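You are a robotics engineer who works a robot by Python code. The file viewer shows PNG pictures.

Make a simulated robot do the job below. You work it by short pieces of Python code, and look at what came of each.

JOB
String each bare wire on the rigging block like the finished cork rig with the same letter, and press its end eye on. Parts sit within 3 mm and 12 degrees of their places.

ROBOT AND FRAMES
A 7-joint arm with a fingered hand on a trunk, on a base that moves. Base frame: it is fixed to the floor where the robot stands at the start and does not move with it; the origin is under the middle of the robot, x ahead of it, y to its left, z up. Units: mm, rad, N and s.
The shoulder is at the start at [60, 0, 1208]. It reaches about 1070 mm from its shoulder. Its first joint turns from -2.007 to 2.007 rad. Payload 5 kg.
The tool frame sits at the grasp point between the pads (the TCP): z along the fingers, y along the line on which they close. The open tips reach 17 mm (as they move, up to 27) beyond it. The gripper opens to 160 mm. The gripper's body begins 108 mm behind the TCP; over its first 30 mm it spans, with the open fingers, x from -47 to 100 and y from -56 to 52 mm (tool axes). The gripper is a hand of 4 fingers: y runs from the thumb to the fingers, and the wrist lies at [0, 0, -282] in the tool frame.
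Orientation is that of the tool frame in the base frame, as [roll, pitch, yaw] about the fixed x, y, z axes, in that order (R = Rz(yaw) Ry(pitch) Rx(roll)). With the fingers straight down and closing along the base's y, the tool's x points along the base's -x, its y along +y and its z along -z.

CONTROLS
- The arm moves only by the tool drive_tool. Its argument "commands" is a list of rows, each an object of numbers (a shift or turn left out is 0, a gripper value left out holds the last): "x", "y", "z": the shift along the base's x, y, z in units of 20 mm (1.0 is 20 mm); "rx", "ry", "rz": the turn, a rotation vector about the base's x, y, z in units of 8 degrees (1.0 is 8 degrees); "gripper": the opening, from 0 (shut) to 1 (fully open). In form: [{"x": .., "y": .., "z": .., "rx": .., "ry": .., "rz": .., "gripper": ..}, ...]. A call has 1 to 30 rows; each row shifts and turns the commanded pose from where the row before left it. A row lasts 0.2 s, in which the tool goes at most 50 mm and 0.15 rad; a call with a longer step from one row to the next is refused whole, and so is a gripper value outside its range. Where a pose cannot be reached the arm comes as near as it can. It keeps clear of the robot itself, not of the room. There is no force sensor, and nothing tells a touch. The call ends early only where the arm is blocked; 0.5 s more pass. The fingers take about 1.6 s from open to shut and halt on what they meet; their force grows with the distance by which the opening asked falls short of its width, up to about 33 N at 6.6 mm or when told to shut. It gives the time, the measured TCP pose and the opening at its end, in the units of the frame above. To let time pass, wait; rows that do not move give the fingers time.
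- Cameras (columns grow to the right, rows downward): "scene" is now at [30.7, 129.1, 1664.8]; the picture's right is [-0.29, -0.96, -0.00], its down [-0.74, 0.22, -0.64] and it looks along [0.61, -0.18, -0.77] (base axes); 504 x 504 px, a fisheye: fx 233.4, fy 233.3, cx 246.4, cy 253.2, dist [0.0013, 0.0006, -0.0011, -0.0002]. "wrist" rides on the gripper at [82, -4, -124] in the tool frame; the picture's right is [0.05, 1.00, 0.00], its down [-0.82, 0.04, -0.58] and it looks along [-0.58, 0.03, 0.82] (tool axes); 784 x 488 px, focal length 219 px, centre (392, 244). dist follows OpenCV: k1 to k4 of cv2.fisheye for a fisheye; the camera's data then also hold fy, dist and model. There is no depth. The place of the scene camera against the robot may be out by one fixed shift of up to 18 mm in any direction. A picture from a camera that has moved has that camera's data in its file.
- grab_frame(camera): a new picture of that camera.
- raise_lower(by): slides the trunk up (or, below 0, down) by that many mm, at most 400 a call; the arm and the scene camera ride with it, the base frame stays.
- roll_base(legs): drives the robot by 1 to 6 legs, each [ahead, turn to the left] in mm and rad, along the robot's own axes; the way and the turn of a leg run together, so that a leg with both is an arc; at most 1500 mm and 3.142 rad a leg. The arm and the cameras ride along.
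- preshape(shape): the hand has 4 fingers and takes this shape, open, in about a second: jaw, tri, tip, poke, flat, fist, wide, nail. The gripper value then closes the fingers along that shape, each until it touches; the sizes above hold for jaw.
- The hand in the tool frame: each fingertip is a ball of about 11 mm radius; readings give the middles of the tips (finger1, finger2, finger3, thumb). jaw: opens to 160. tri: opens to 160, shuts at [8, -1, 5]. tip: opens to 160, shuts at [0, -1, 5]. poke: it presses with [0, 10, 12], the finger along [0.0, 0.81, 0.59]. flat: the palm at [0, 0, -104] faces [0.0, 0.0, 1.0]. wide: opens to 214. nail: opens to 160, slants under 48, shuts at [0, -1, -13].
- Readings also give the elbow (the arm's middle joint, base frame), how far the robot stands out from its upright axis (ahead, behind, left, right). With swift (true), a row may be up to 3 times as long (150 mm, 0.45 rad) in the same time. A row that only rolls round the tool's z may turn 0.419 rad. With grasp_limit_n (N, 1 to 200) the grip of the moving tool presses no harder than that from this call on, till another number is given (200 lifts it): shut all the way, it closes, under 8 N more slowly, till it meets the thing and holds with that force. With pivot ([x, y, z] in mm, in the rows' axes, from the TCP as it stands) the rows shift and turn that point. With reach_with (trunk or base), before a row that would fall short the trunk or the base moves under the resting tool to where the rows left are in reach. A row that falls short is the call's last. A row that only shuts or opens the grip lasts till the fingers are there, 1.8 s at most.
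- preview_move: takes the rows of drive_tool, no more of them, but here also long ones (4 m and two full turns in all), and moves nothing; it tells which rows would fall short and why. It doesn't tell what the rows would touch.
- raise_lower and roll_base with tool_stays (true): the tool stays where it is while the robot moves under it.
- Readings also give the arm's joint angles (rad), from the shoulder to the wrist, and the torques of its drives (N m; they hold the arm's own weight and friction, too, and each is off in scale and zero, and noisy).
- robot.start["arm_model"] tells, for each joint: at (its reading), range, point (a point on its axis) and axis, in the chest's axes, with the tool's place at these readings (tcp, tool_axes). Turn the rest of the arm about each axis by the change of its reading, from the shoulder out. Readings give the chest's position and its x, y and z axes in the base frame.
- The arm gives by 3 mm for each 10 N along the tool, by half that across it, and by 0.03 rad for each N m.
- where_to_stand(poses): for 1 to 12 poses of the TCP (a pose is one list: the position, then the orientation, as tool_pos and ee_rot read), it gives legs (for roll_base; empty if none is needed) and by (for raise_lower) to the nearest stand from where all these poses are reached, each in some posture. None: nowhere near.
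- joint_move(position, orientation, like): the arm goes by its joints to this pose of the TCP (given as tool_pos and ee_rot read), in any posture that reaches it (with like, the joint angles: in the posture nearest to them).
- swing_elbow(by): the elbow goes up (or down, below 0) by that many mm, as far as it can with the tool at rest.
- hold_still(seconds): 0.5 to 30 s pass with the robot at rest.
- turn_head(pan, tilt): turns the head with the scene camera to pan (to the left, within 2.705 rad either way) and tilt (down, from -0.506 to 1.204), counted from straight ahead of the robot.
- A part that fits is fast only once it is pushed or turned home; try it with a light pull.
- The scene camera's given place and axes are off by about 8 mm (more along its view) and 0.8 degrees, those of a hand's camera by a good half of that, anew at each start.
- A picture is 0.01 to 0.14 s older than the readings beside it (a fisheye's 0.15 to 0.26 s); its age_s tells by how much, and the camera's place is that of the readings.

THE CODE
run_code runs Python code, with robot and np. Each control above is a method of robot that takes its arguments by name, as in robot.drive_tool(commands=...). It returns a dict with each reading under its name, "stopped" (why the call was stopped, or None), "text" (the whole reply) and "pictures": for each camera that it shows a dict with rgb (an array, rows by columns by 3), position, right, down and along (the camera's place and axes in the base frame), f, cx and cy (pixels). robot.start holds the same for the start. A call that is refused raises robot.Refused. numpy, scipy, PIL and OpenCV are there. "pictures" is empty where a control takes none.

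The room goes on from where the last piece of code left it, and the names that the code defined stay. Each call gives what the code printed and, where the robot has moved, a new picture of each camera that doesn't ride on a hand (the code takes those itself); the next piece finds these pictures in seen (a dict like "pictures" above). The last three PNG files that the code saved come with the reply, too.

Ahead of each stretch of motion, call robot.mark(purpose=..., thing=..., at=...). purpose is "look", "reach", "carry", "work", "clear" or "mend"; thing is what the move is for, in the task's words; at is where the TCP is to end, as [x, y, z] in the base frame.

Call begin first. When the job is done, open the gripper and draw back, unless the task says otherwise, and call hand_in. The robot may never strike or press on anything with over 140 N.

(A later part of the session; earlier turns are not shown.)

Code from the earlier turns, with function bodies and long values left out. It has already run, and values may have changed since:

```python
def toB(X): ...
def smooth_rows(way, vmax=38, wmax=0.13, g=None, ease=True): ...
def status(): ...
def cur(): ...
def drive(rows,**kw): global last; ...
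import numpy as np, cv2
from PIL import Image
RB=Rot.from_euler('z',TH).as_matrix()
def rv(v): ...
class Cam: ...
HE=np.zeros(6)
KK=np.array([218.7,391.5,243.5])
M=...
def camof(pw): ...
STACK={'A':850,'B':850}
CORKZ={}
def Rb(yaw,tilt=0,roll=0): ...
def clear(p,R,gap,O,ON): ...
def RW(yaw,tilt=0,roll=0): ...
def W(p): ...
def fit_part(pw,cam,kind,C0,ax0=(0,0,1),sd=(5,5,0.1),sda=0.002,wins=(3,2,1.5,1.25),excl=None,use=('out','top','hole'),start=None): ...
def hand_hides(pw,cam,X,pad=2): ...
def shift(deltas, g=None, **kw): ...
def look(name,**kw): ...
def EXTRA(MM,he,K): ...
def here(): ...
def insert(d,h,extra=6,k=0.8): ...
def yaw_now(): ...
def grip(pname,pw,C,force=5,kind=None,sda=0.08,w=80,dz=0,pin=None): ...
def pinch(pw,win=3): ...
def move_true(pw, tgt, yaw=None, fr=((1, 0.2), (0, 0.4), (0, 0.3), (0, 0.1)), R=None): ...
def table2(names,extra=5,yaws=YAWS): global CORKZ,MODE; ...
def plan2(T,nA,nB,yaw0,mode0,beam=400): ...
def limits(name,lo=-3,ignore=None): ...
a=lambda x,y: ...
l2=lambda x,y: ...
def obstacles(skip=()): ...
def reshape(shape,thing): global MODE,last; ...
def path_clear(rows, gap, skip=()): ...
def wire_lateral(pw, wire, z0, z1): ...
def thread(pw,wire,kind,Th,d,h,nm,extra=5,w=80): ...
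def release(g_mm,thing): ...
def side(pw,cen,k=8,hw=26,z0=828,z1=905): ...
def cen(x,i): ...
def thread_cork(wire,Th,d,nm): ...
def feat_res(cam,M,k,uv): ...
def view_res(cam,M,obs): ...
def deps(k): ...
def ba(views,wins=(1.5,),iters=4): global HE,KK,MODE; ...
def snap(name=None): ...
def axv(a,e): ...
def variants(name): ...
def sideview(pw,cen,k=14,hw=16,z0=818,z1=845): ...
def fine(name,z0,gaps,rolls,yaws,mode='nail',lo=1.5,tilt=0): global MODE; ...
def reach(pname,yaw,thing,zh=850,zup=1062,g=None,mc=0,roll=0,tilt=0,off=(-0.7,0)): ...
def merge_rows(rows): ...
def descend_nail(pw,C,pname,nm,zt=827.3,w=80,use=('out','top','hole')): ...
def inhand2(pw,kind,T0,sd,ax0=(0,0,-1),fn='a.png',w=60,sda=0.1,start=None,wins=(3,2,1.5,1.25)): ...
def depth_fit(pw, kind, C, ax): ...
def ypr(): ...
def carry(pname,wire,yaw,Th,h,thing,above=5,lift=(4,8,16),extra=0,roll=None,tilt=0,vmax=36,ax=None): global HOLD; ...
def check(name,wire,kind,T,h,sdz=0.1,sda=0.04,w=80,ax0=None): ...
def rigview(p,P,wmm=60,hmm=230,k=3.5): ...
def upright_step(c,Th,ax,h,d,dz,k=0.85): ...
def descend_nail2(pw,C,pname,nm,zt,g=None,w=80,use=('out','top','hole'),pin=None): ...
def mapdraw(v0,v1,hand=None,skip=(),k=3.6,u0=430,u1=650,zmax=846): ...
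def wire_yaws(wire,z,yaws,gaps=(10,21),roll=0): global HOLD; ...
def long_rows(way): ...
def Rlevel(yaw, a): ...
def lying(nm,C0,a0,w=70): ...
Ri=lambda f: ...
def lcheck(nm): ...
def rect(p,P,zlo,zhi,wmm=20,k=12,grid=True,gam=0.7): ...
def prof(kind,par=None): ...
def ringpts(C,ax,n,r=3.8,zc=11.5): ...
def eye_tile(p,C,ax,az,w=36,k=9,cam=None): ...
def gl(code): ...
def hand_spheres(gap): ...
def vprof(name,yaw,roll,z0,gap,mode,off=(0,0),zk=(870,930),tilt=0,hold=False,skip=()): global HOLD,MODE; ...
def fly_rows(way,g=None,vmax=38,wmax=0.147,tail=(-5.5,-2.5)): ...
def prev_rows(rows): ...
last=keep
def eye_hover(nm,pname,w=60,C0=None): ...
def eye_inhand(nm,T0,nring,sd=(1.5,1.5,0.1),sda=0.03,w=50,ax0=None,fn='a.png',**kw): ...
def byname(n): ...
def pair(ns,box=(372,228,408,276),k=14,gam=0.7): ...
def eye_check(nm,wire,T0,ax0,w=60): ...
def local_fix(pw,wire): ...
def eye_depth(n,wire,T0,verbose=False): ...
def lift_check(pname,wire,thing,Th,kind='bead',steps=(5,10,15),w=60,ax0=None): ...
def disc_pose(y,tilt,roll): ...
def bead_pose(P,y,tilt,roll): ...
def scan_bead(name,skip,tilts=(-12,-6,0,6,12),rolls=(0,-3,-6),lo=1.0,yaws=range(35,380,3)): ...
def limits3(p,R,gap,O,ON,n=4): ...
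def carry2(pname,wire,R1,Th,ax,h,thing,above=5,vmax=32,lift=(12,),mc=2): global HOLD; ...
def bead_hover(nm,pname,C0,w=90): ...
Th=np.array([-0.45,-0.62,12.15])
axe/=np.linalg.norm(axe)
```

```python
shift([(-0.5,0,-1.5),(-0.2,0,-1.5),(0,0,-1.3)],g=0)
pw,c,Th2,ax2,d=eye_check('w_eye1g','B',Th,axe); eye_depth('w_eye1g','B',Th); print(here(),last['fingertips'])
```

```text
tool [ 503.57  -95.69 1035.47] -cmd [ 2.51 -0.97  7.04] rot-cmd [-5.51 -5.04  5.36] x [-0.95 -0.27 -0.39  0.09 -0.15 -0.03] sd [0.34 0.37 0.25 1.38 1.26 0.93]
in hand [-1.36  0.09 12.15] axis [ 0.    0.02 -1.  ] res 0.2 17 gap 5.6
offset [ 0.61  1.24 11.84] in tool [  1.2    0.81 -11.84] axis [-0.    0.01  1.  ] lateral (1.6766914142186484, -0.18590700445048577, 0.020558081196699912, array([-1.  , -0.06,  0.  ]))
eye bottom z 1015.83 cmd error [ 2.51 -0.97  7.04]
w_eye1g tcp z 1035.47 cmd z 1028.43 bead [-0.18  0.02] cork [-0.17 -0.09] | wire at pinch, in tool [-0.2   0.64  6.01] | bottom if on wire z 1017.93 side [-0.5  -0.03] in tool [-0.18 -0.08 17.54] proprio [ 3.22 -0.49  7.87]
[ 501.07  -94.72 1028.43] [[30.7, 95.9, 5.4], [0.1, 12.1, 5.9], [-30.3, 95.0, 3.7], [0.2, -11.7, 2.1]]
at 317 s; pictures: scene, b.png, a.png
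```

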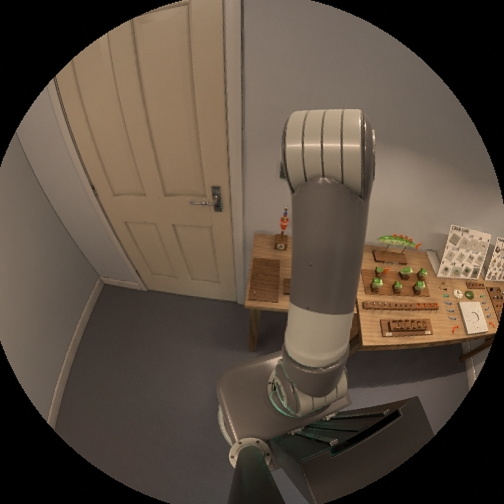

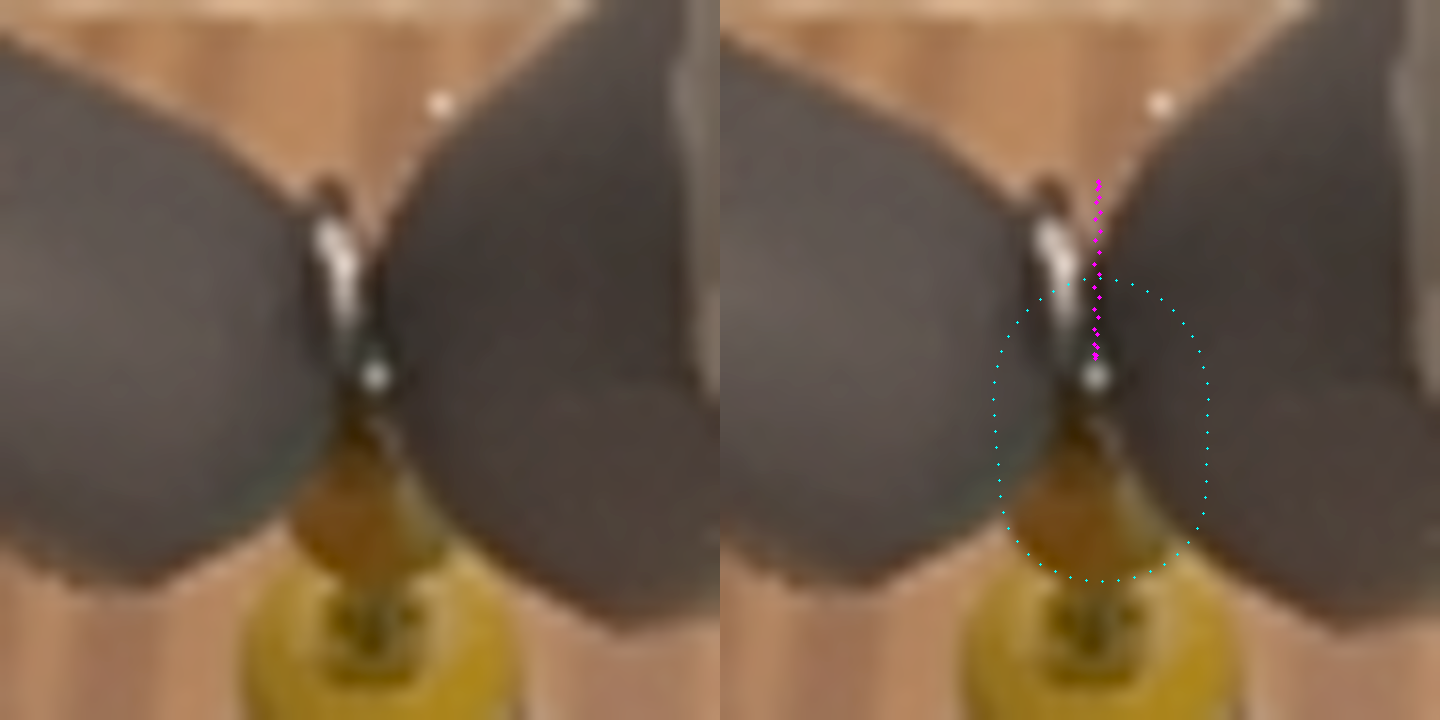

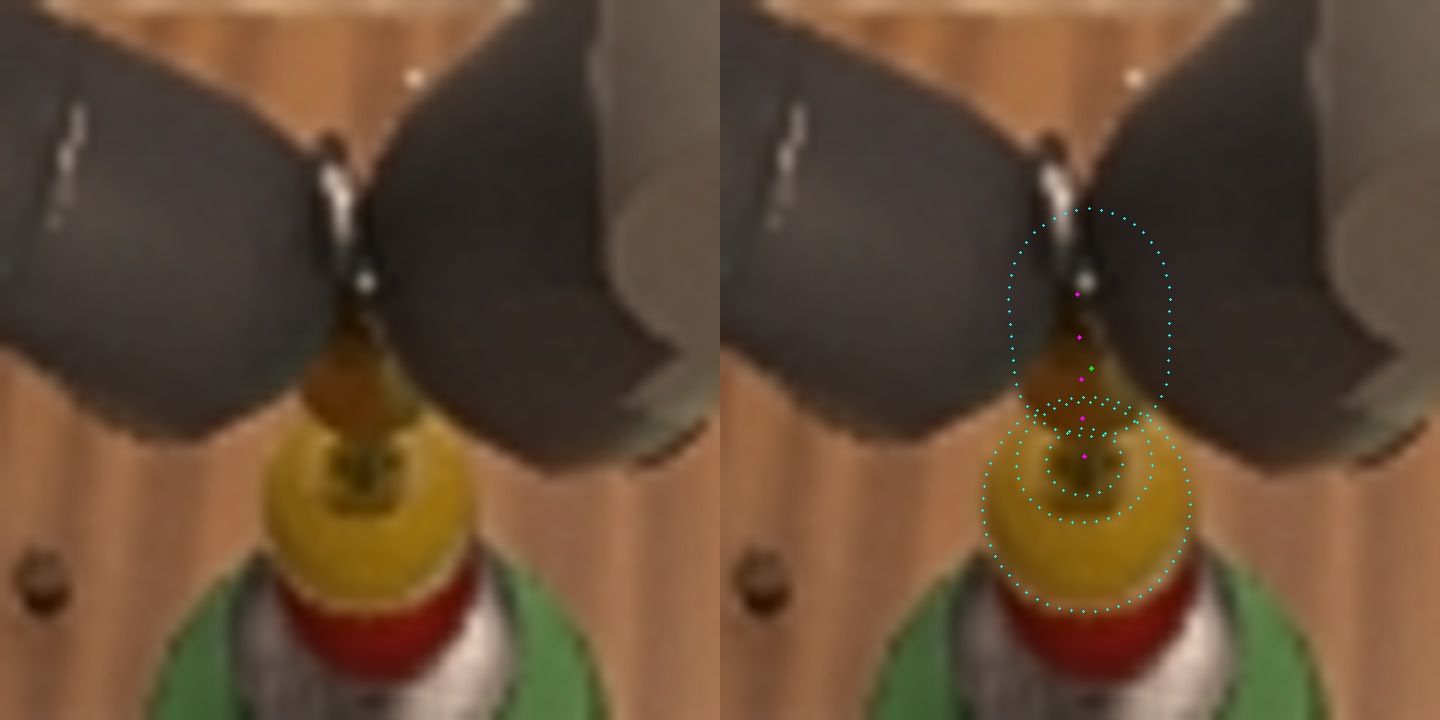

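```python
shift([(-0.1,0,-1.1),(0,0,-1.1)],g=0)
pw,c,Th2,ax2,d=eye_check('w_eye1h','B',Th,axe); eye_depth('w_eye1h','B',Th); print(here(),last['fingertips'])
tiles=[]
for n in ['w_eye2f','w_eye1f','w_eye1g','w_eye1h']:
    im=byname(n)['img'][185:255,362:422].clip(0,255)[::-1,::-1]
    tiles.append(np.array(Image.fromarray((255*(im/255)**0.7).astype('uint8')).resize((480,560),Image.LANCZOS)))
Image.fromarray(np.hstack(tiles)).save('b.png')
```

```text
tool [ 503.54  -95.79 1035.14] -cmd [ 2.57 -1.07  8.91] rot-cmd [-6.41 -5.05  5.23] x [-0.93 -0.26 -0.37  0.07 -0.14  0.08] sd [0.34 0.37 0.25 1.38 1.26 0.94]
in hand [-1.42 -0.04 12.15] axis [ 0.01  0.01 -1.  ] res 0.18 18 gap 5.7
offset [ 0.75  1.4  12.17] in tool [  1.36   0.97 -12.16] axis [-0.01  0.01  1.  ] lateral (2.0337343343432344, -0.3541592831559292, 0.03006398134345739, array([-1.  , -0.06,  0.  ]))
eye bottom z 1015.5 cmd error [ 2.57 -1.07  8.91]
w_eye1h tcp z 1035.14 cmd z 1026.23 bead [-0.24  0.28] cork [-0.23 -0.1 ] | wire at pinch, in tool [0.17 0.59 6.01] | bottom if on wire z 1018.31 side [-0.59 -0.03] in tool [ 0.18 -0.22 16.83] proprio [ 3.27 -0.62  9.77]
[ 500.97  -94.72 1026.23] [[30.7, 95.9, 5.4], [0.1, 12.1, 5.9], [-29.7, 93.9, 5.4], [0.2, -11.7, 2.1]]
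at 317 s; pictures: scene, a.png, b.png
```

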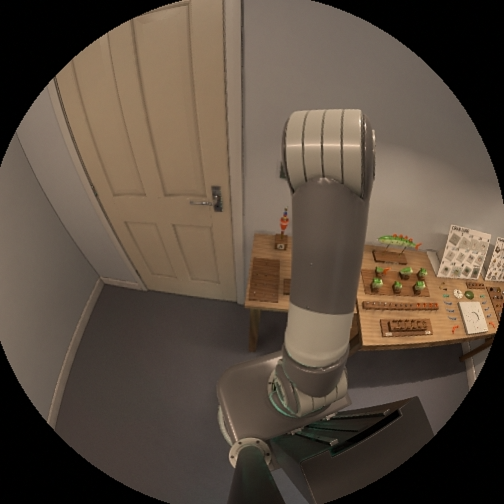

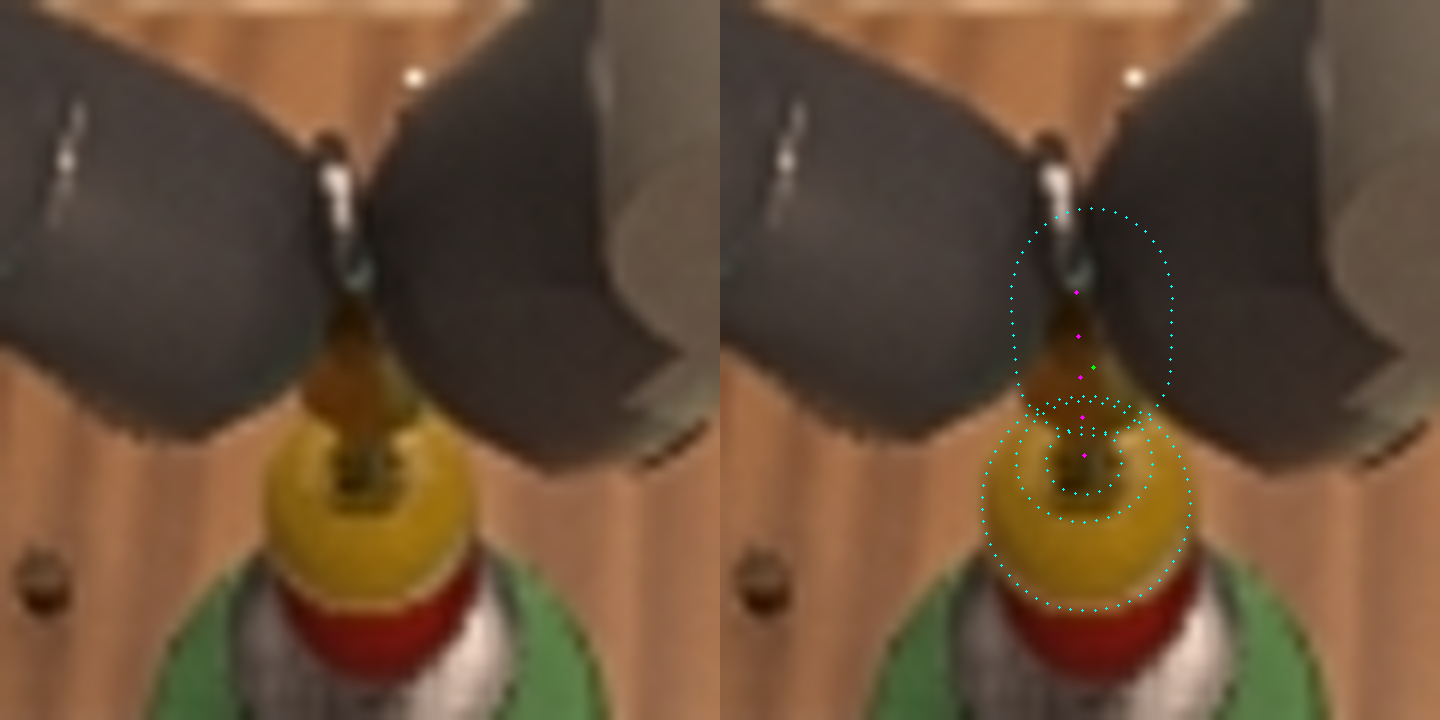

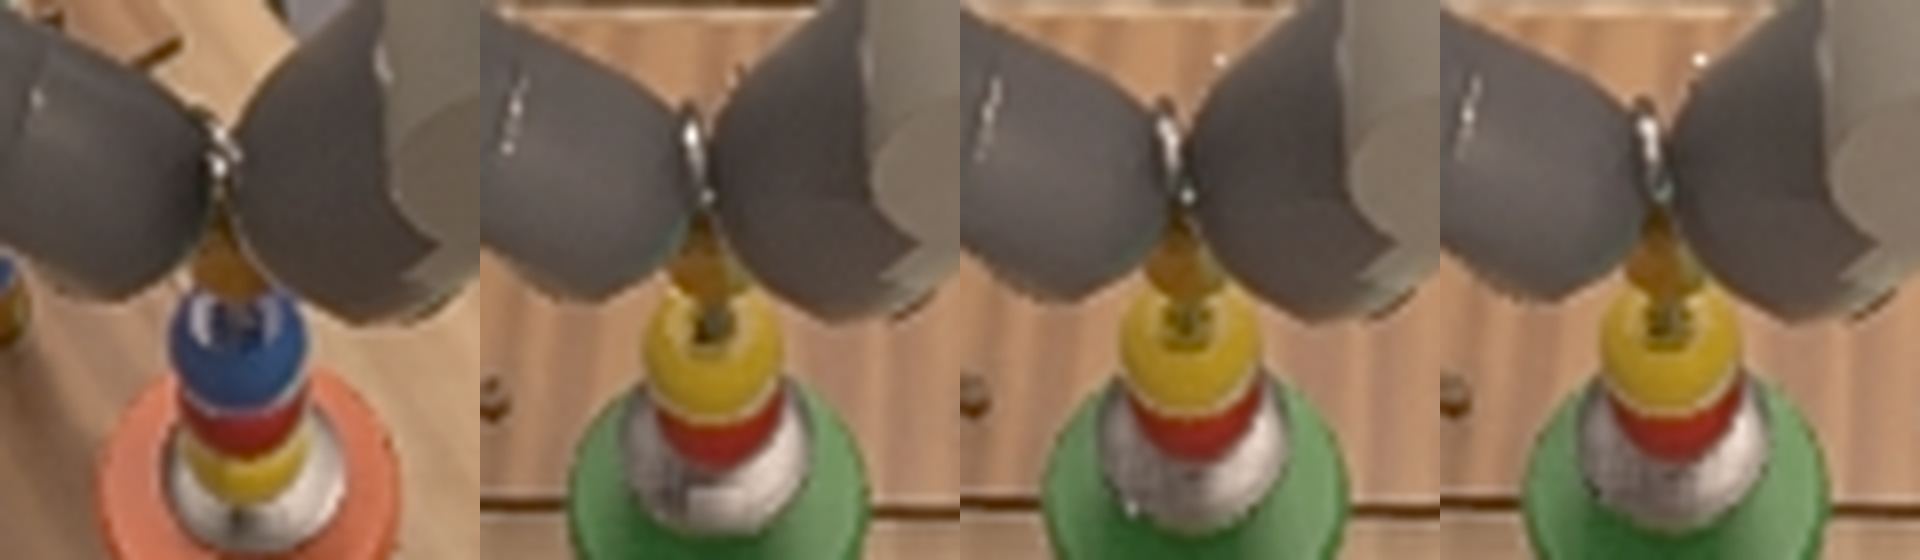

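```python
shift([(1.4,0,6),(0.7,0,3),(0.2,0,2),(0,0,1.5)],g=0,grasp_limit_n=5)
pw,c,Th2,ax2,d=eye_check('w_eye1i','B',Th,axe); eye_depth('w_eye1i','B',Th); print(here(),last['fingertips'])
```

```text
tool [ 504.27  -94.61 1040.22] -cmd [1.01 0.11 1.49] rot-cmd [ 0.81 -4.81  4.32] x [-0.22  0.15  0.48  0.42  0.06  0.25] sd [0.33 0.37 0.24 1.37 1.22 0.82]
in hand [ 0.15 -0.37 12.15] axis [ 0.01  0.02 -1.  ] res 0.12 17 gap 4.4
offset [ 0.45 -1.37  7.11] in tool [-1.39  0.58 -7.09] axis [0.   0.01 1.  ] lateral (-3.035319921222843, -1.2307921370347523, 0.03611893452088488, array([-1.  , -0.04,  0.  ]))
eye bottom z 1020.57 cmd error [1.01 0.11 1.49]
w_eye1i tcp z 1040.22 cmd z 1038.73 bead [-0.15  0.38] cork [-0.17 -0.21] | wire at pinch, in tool [-0.93  0.02  6.01] | bottom if on wire z 1018.84 side [-0.26 -0.01] in tool [-0.87 -0.45 21.38] proprio [1.78 0.27 1.57]
[ 503.27  -94.72 1038.73] [[30.0, 94.9, 5.2], [-0.3, 11.5, 5.2], [-29.7, 93.9, 5.4], [-0.1, -13.0, 2.9]]
at 318 s; pictures: scene, b.png, a.png
```

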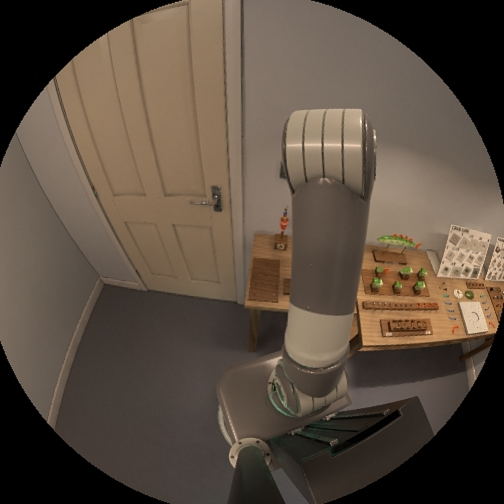

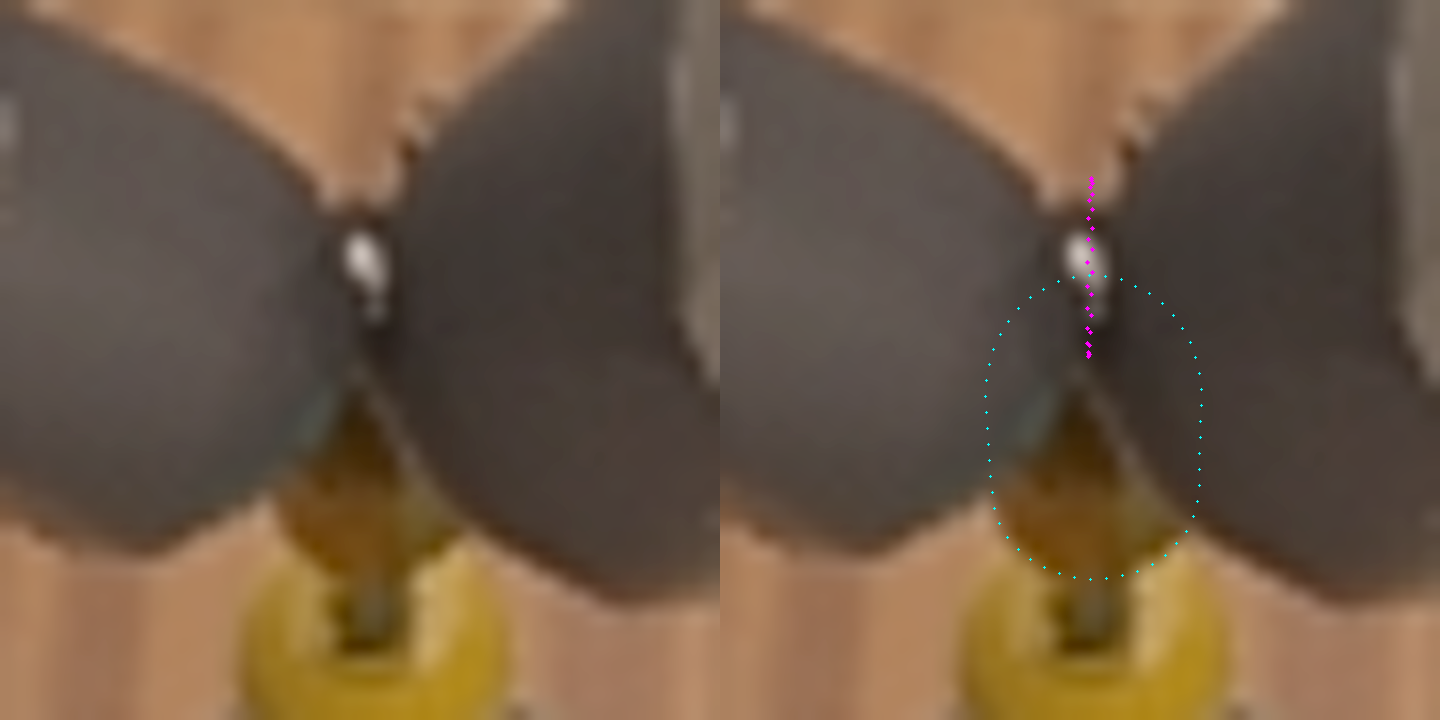

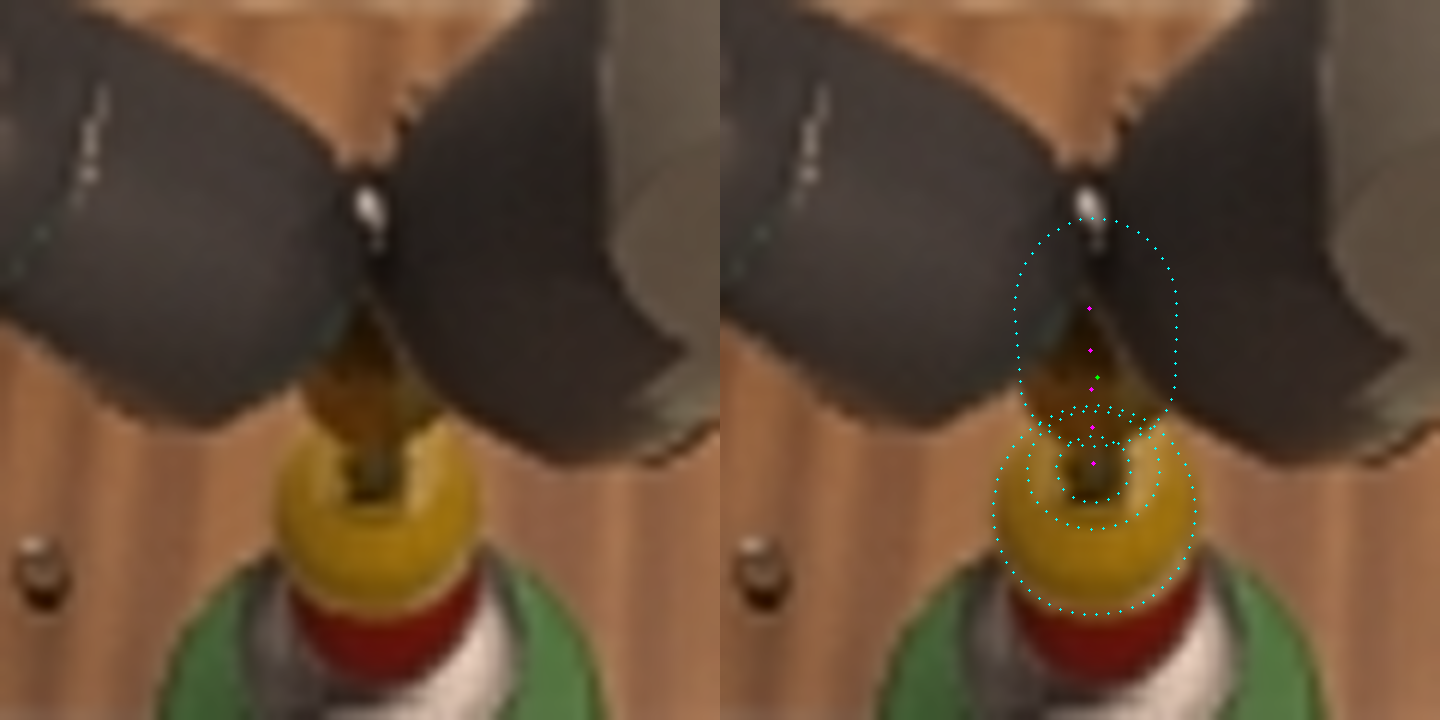

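```python
shift([(0,-0.3,2),(0,0,1.5)],g=0)
pw,c,Th2,ax2,d=eye_check('w_eye1j','B',Th,axe); eye_depth('w_eye1j','B',Th); print(here(),last['fingertips'])
for n in ['w_eye2g','w_eye2h']: eye_depth(n,'A',np.array([-0.5,-0.55,12.7]))
```

```text
tool [ 504.1   -95.   1042.87] -cmd [0.84 0.02 0.64] rot-cmd [ 2.41 -5.04  4.33] x [-0.12  0.04 -0.35  0.49 -0.23 -0.37] sd [0.33 0.37 0.23 1.37 1.21 0.8 ]
in hand [ 0.1  -1.46 12.15] axis [ 0.    0.02 -1.  ] res 0.75 11 gap 3.7
offset [ 1.75 -0.94  4.47] in tool [-0.93  1.82 -4.44] axis [0.   0.01 1.  ] lateral (-4.3907559573899215, -1.1237648220748069, 0.028905834380438367, array([-1.  , -0.04,  0.  ]))
eye bottom z 1023.2 cmd error [0.84 0.02 0.64]
w_eye1j tcp z 1042.87 cmd z 1042.23 bead [0.06 0.3 ] cork [-0.08  0.02] | wire at pinch, in tool [-0.61  0.4   6.01] | bottom if on wire z 1022.02 side [-1.79 -0.04] in tool [-0.62 -1.56 20.84] proprio [1.97 0.65 1.17]
[ 503.27  -95.02 1042.23] [[29.9, 100.2, 1.5], [0.7, 10.1, 5.5], [-29.7, 99.8, 2.7], [0.2, -12.0, 2.9]]
w_eye2g tcp z 1039.9 cmd z 1036.86 bead [-0.1   0.97] cork [-0.27  0.86] | wire at pinch, in tool [ 0.28 -0.13  6.  ] | bottom if on wire z 1017.71 side [-0.54  0.3 ] in tool [ 0.22 -1.36 22.15] proprio [1.39 0.54 4.44]
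w_eye2h tcp z 1042.35 cmd z 1042.86 bead [-0.28  0.96] cork [-0.28  0.86] | wire at pinch, in tool [ 0.23 -0.27  5.99] | bottom if on wire z 1025.33 side [ 0.54 -0.29] in tool [ 0.3  -0.08 17.03] proprio [1.72 0.03 1.94]
at 319 s; pictures: scene, b.png, a.png
```

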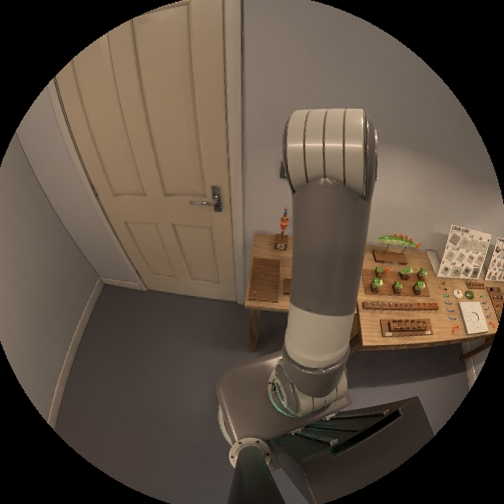

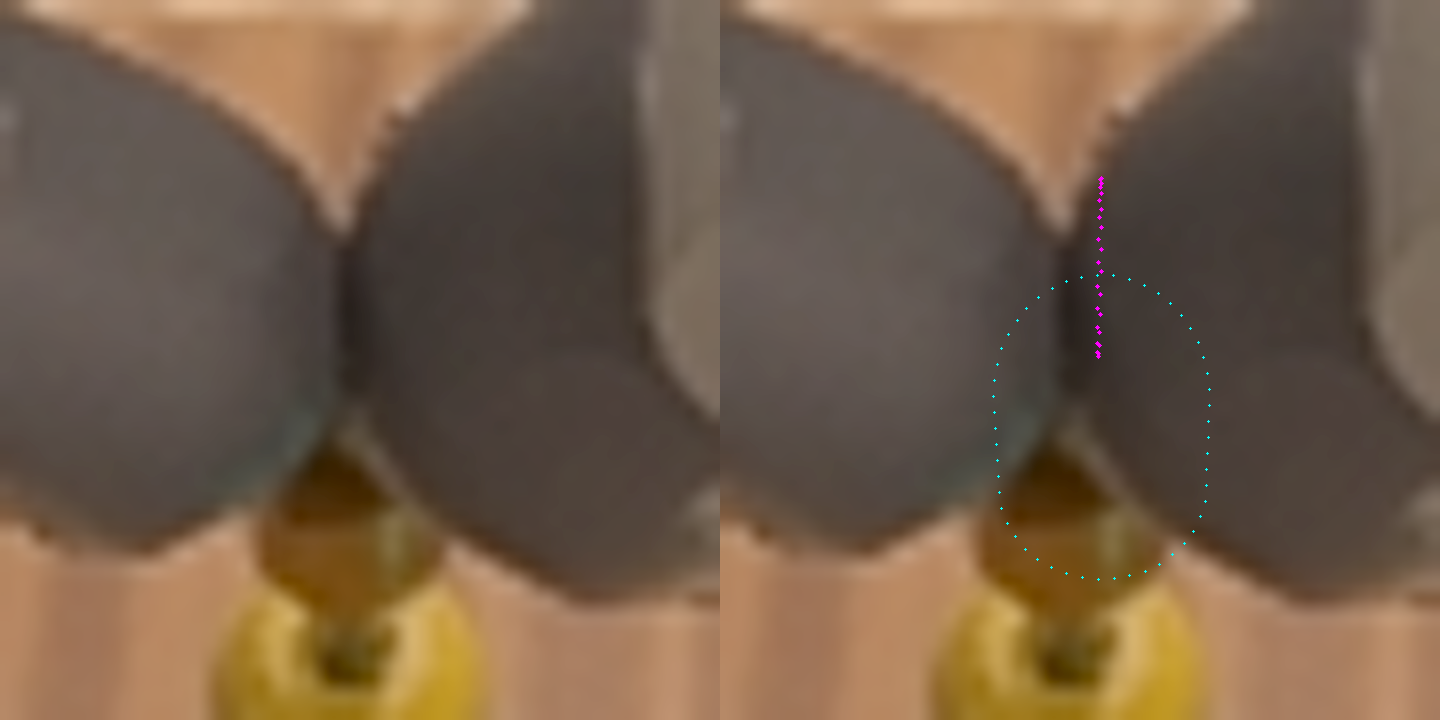

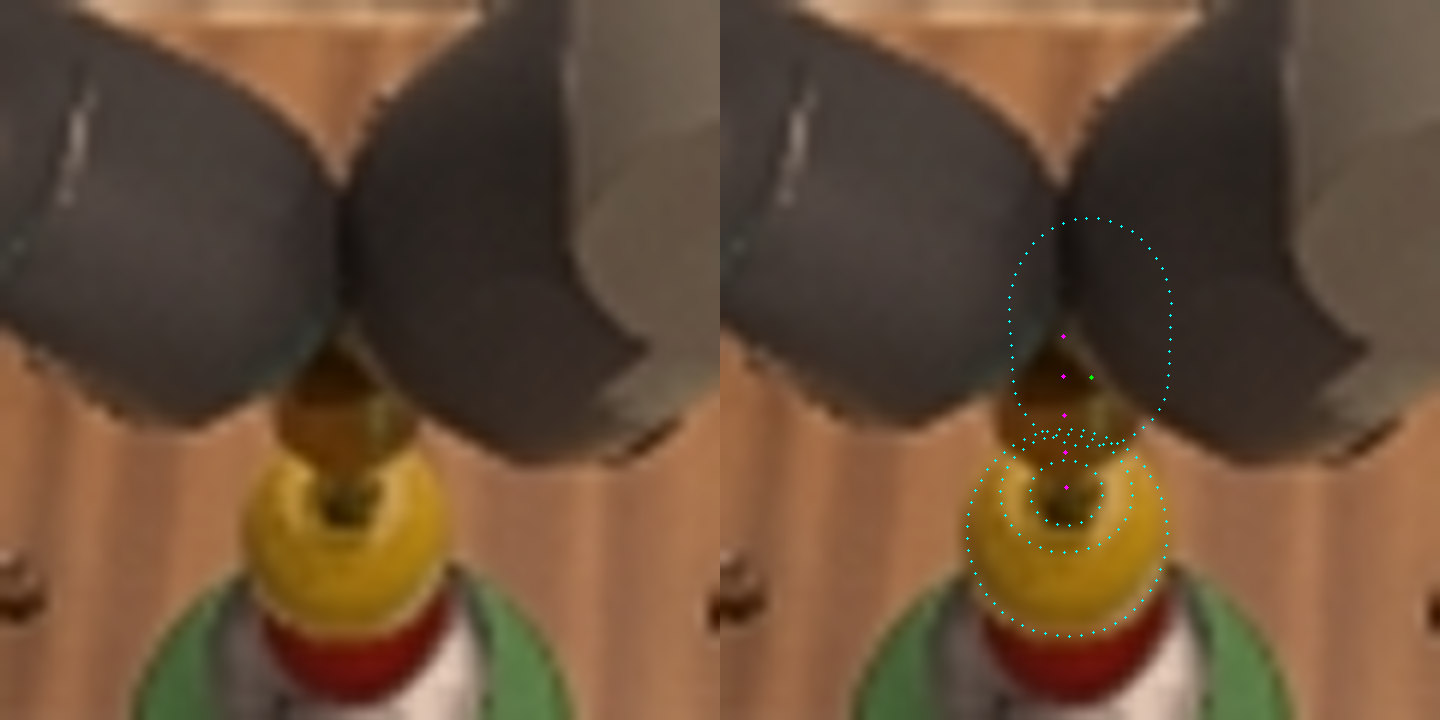

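```python
release(70,'end eye for wire B'); CORKZ['eyeB']=1
pw,c=look('r_eye1'); lf=local_fix(pw,'B')
def eye_on(p,wire,z0=1024.7,sdxy=0.15):
    cc=camof(p); t=M['t'+wire]; ex=lambda q,N:hand_hides(p,cc,cc.ray(q),0.5)
    Cb,_,e1,_=fit_part(p,cc,'bead',np.r_[t[:2],STACK[wire]-6],excl=ex,sd=(2,2,0.02),wins=(2,1.5,1.25))
    Ce,ax,e,n=fit_part(p,cc,'eye',np.r_[Cb[:2],z0],excl=ex,sd=(sdxy,sdxy,3),sda=0.01,wins=(2,1.5,1.25),use=('out',))
    print(p['name'],wire,'bead',(Cb-t)[:2].round(2),'eye',(Ce-t)[:2].round(2),'bottom z',round(Ce[2]-7.5,2),'axis',ax,'res',round(e,2),n); return Ce,ax
Ce,axx=eye_on(pw,'B'); eye_on(byname('r_eye2'),'A'); eye_on(byname('tw4'),'A')
Image.fromarray(eye_tile(pw,Ce,axx,0,60,12)).save('a.png')
im=pw['img'].clip(0,255); Image.fromarray((255*(im/255)**0.8).astype('uint8')).resize((1568,976),Image.LANCZOS).save('b.png')
```

```text
gap 69.1
tool [ 504.08  -94.75 1043.21] -cmd [0.81 0.27 0.98] rot-cmd [ 3.12 -5.31  4.37] x [-0.14  0.14 -0.2   0.21  0.34 -0.41] sd [0.34 0.36 0.23 1.35 1.25 0.78]
top bead [0.14 0.4 ] 0.34 76
cork A [0.26 0.57] 0.31 202
cork B [-0.07  0.07] 0.32 144
r_eye1 B bead [0.14 0.4 ] eye [0.02 0.36] bottom z 1017.76 axis [0. 0. 1.] res 0.2 39
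r_eye2 A bead [0.52 0.59] eye [0.32 0.69] bottom z 1017.24 axis [ 0. -0.  1.] res 0.18 39
tw4 A bead [0.29 0.64] eye [0.23 0.6 ] bottom z 1017.2 axis [-0.01 -0.    1.  ] res 0.16 44
at 321 s; pictures: scene, a.png, b.png
```

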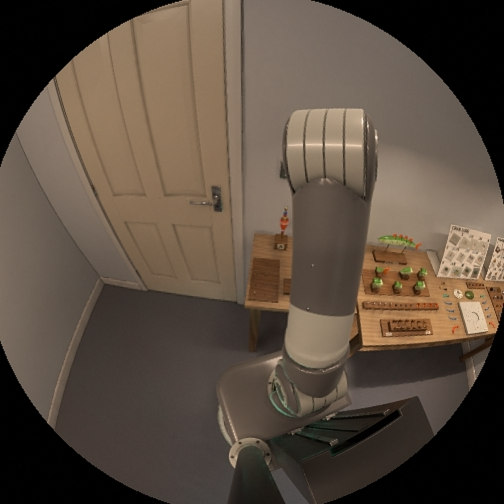

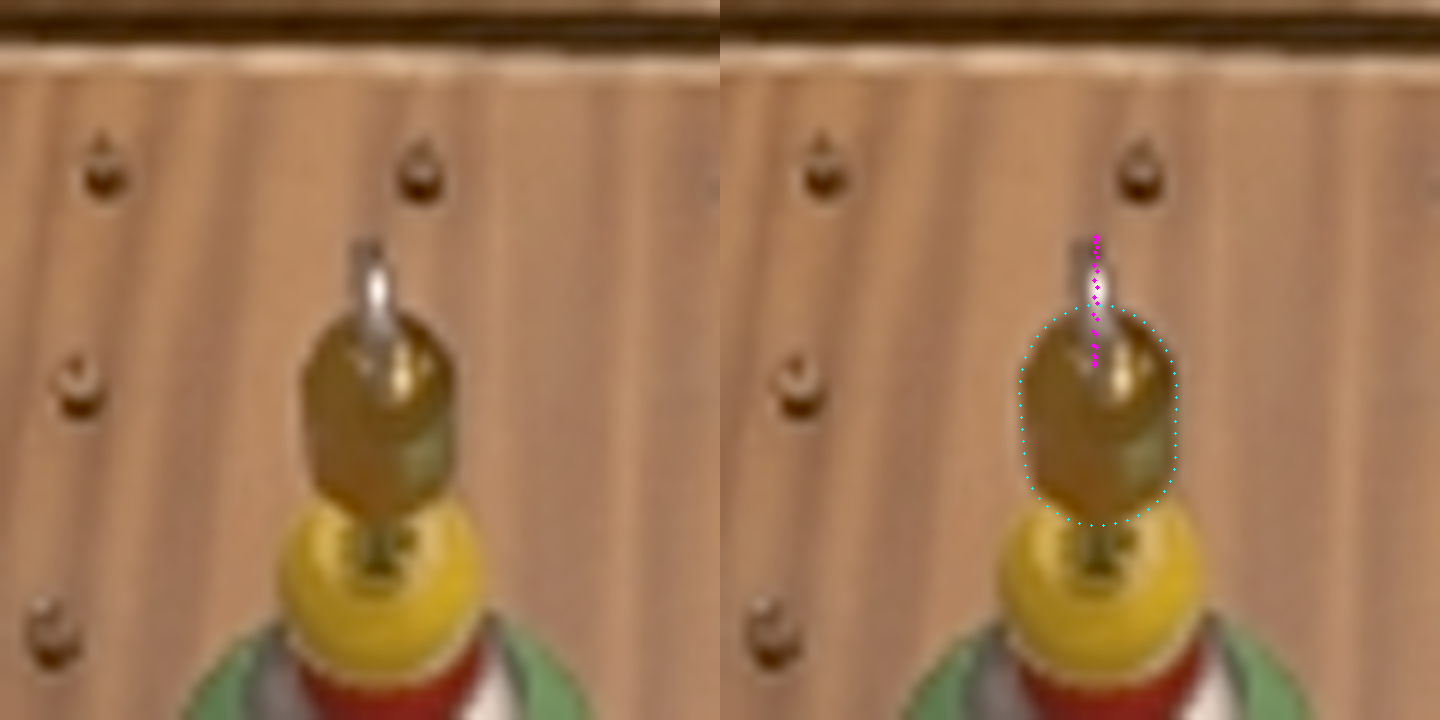

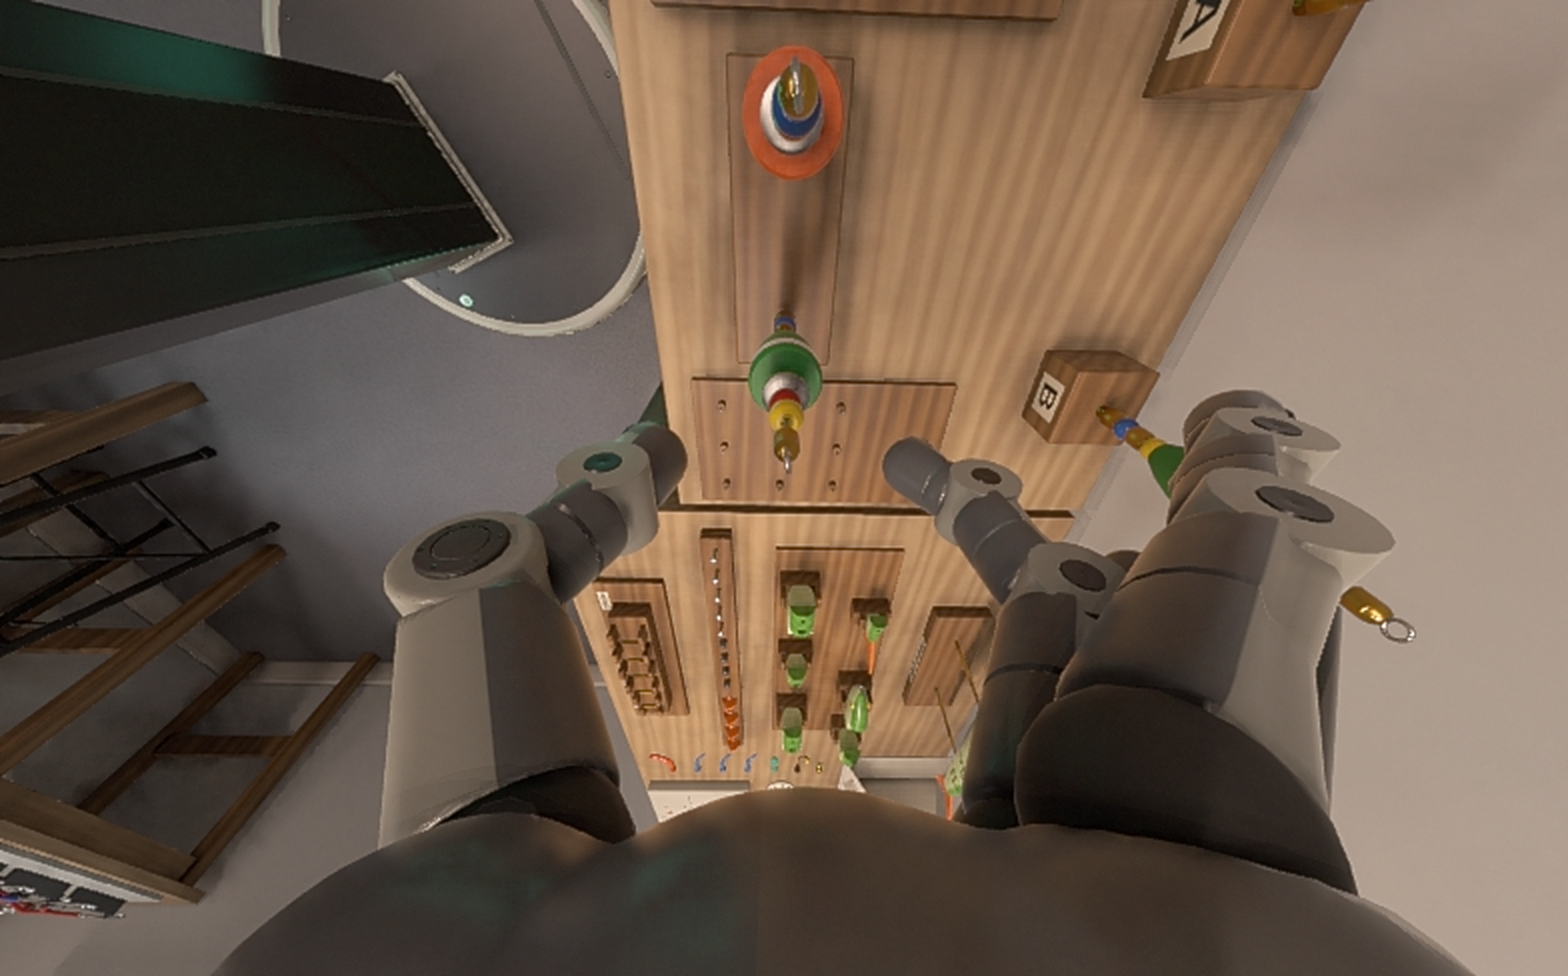

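```python
print(toB(robot.start['tool_pos']),robot.start['ee_rot'])
print([j['range'] for j in robot.start['arm_model']['joints']] if 'joints' in robot.start['arm_model'] else robot.start['arm_model'])
p=here()
def retreat_rows(e,yaw,tilt):
    y0=269
    way=[(p+[0,0,30],(y0,0,-0.8)),(p+[-12,0,52],(y0+(yaw-y0)*0.15,tilt*0.1,0)),(np.r_[(p[:2]+e[:2])/2,max(e[2],1095)],(y0+(yaw-y0)*0.6,tilt*0.5,0)),(e,(yaw,tilt,0))]
    return smooth_rows([(W(a),RW(*b)) for a,b in way],vmax=30,wmax=0.147,g=1.0)
for e,yaw,tilt in [((385,-46,1085),360,0),((385,-46,1085),360,15),((385,-46,1085),360,-15),((380,-46,1060),360,15),((400,40,1085),325,15),((380,-46,1040),355,20)]:
    e=np.array(e,float); R1=Rb(yaw,tilt,0); rows=retreat_rows(e,yaw,tilt)
    cc=Cam(e,R1,HE,KK)
    print(e,yaw,tilt,'z axis',R1[:,2],len(rows),prev_rows(rows),path_clear(rows[2:],160))
    for nm,P in [('A',M['tA']),('B',M['tB']),('mA',np.array([747,56,1070])),('mB',np.array([747,-155,1070]))]:
        print('   ',nm,cc.pr(P+[0,0,14]).round(0),cc.pr(P-[0,0,183]).round(0))
```

```text
[ 163.81 -434.41 1181.5 ] [-3.141, 0.0, 3.14]
{'at': [0.81629, 0.27227, -1.08245, 1.83818, -0.13998, 1.40185, 2.33054], 'range': [[-1.95477, 1.95477], [-0.31416, 2.70526], [-2.56563, 2.56563], [0.03491, 2.56563], [-2.86234, 2.86234], [-2.86234, 2.86234], [-3.00197, 3.00197]], 'point': [[60.0, 0.1, -99.9], [60.0, 0.1, 0.1], [81.4, -22.6, 111.9], [118.1, -112.6, 367.7], [75.0, -236.7, 355.8], [-24.2, -463.7, 255.2], [-24.2, -463.7, 185.2]], 'axis': [[0.0, -0.0001, -1.0], [0.7287, 0.6849, -0.0001], [0.1842, -0.1959, 0.9632], [0.9244, -0.2985, -0.2375], [-0.3708, -0.8491, -0.3762], [0.5963, -0.628, -0.5], [0.0001, -0.0001, -1.0]], 'slides': [False, False, False, False, False, False, False], 'tcp': [-24.1, -463.7, -26.5], 'tool_axes': [[-1.0, 0.0002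, -0.0001], [0.0002, 1.0, -0.0001], [0.0001, -0.0001, -1.0]]}
[ 385.  -46. 1085.] 360 0 z axis [ 0.  0. -1.] 13 every row is in reach (np.float64(-13.444916044711604), 'finger', 'wireA', array([ 442.,  -68., 1058.]))
    A [430. 302.] [416. 219.]
    B [345. 299.] [364. 217.]
    mA [444. 420.] [428. 318.]
    mB [316. 417.] [340. 315.]
[ 385.  -46. 1085.] 360 15 z axis [ 0.26 -0.   -0.97] 13 every row is in reach (np.float64(-12.60095135562813), 'finger', 'wireA', array([ 442.,  -68., 1057.]))
    A [429. 274.] [419. 181.]
    B [348. 271.] [364. 178.]
    mA [436. 359.] [427. 273.]
    mB [329. 356.] [344. 270.]
[ 385.  -46. 1085.] 360 -15 z axis [-0.26  0.   -0.97] 13 every row is in reach (np.float64(-13.851572489903269), 'finger', 'wireA', array([ 442.,  -68., 1057.]))
    A [434. 330.] [414. 256.]
    B [340. 327.] [362. 254.]
    mA [460. 507.] [432. 370.]
    mB [293. 505.] [332. 367.]
[ 380.  -46. 1060.] 360 15 z axis [ 0.26 -0.   -0.97] 13 would fall short: row 13 (row 13: joint 4 at its end (1 is at the shoulder); short by 7.0 mm and 0.052 rad; the last pose is in reach with the trunk moved by -50.0 mm; with reach_with the robot looks for a place from which the rows are in reach) (np.float64(-12.890725497660505), 'finger', 'wireA', array([ 439.,  -68., 1055.]))
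    A [430. 295.] [419. 191.]
    B [346. 292.] [363. 189.]
    mA [437. 374.] [428. 283.]
    mB [327. 371.] [343. 280.]
[ 400.   40. 1085.] 325 15 z axis [ 0.21 -0.15 -0.97] 9 every row is in reach (np.float64(10.423511318410132), 'finger', 'wireA', array([ 451.,  -19., 1053.]))
    A [415. 268.] [409. 174.]
    B [351. 288.] [364. 197.]
    mA [512. 349.] [483. 254.]
    mB [403. 362.] [402. 279.]
[ 380.  -46. 1040.] 355 20 z axis [ 0.34 -0.03 -0.94] 13 would fall short: row 12, 13 (row 12: joint 4 at its end (1 is at the shoulder); short by 19.0 mm and 0.14 rad; the last pose is in reach with the trunk moved by -100.0 mm; with reach_with the robot looks for a place from which the rows are in reach) (np.float64(-15.935358276712162), 'finger', 'wireA', array([ 439.,  -68., 1053.]))
    A [441. 301.] [428. 184.]
    B [354. 300.] [368. 186.]
    mA [454. 367.] [442. 274.]
    mB [345. 365.] [356. 275.]
at 321 s; pictures: scene
```

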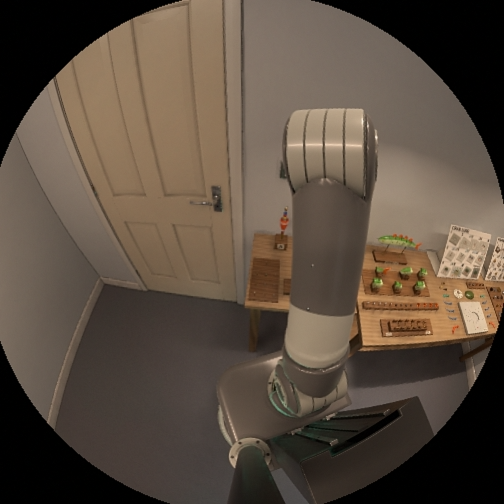

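```python
e=np.array([388,-46,1090.]); yaw_,tilt_=355,12
way=[(p+[0,0,32],(269,0,-0.8)),(p+[-12,0,56],(280,1,0)),(np.r_[(p[:2]+e[:2])/2,1102],(318,6,0)),(e,(yaw_,tilt_,0))]
rows=smooth_rows([(W(a),RW(*b)) for a,b in way],vmax=30,wmax=0.147,g=1.0)
O,ON=obstacles(); pp,RR=cur(); cls=[]
for i,r in enumerate(rows):
    for a in (0.5,1):
        p2=pp+a*20*np.array([r.get(k,0) for k in 'xyz']); R2=rv(a*np.radians(8)*np.array([r.get(k,0) for k in ('rx','ry','rz')]))@RR
        cls.append(min(clear(RB.T@p2,RB.T@R2,g_,O,ON)[0] for g_ in (min(160,69+18*(i+a)),min(160,69+10*(i+a)))))
    pp,RR=p2,R2
t_=prev_rows(rows); print(len(rows),np.round(cls),t_)
if min(cls)>8 and t_.startswith('every'):
    robot.mark(purpose='clear',thing='end eye for wire B',at=list(map(float,W(e))))
    drive(rows,grasp_limit_n=200); status()
    pw,c=look('final')
    im=pw['img'].clip(0,255)[::-1,::-1]; Image.fromarray((255*(im/255)**0.85).astype('uint8')).resize((1568,976),Image.LANCZOS).save('a.png')
    im=pw['img'].clip(0,255)[160:385,290:490][::-1,::-1]; Image.fromarray((255*(im/255)**0.85).astype('uint8')).resize((1200,1350),Image.LANCZOS).save('b.png')
```

```text
13 [23. 26. 29. 35. 39. 43. 43. 44. 45. 48. 51. 45. 39. 34. 30. 30. 29. 32.
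 37. 45. 54. 64. 75. 86. 91. 97.] every row is in reach
tcpB [ 388.  -46. 1090.] rot [3.139, 0.216, 2.645] gap 159.2 q [-0.176, -0.284, -0.733, 2.501, -0.485, 0.764, -1.62] t 323.9
tool [ 388.58  -46.09 1090.56] -cmd [ 0.58 -0.09  0.56] rot-cmd [-1.41 -5.19 -2.61] x [ 0.62 -0.08 -0.57 -0.64 -0.02  1.19] sd [0.51 0.49 0.26 1.02 1.18 0.96]
at 324 s; pictures: scene, a.png, b.png
```

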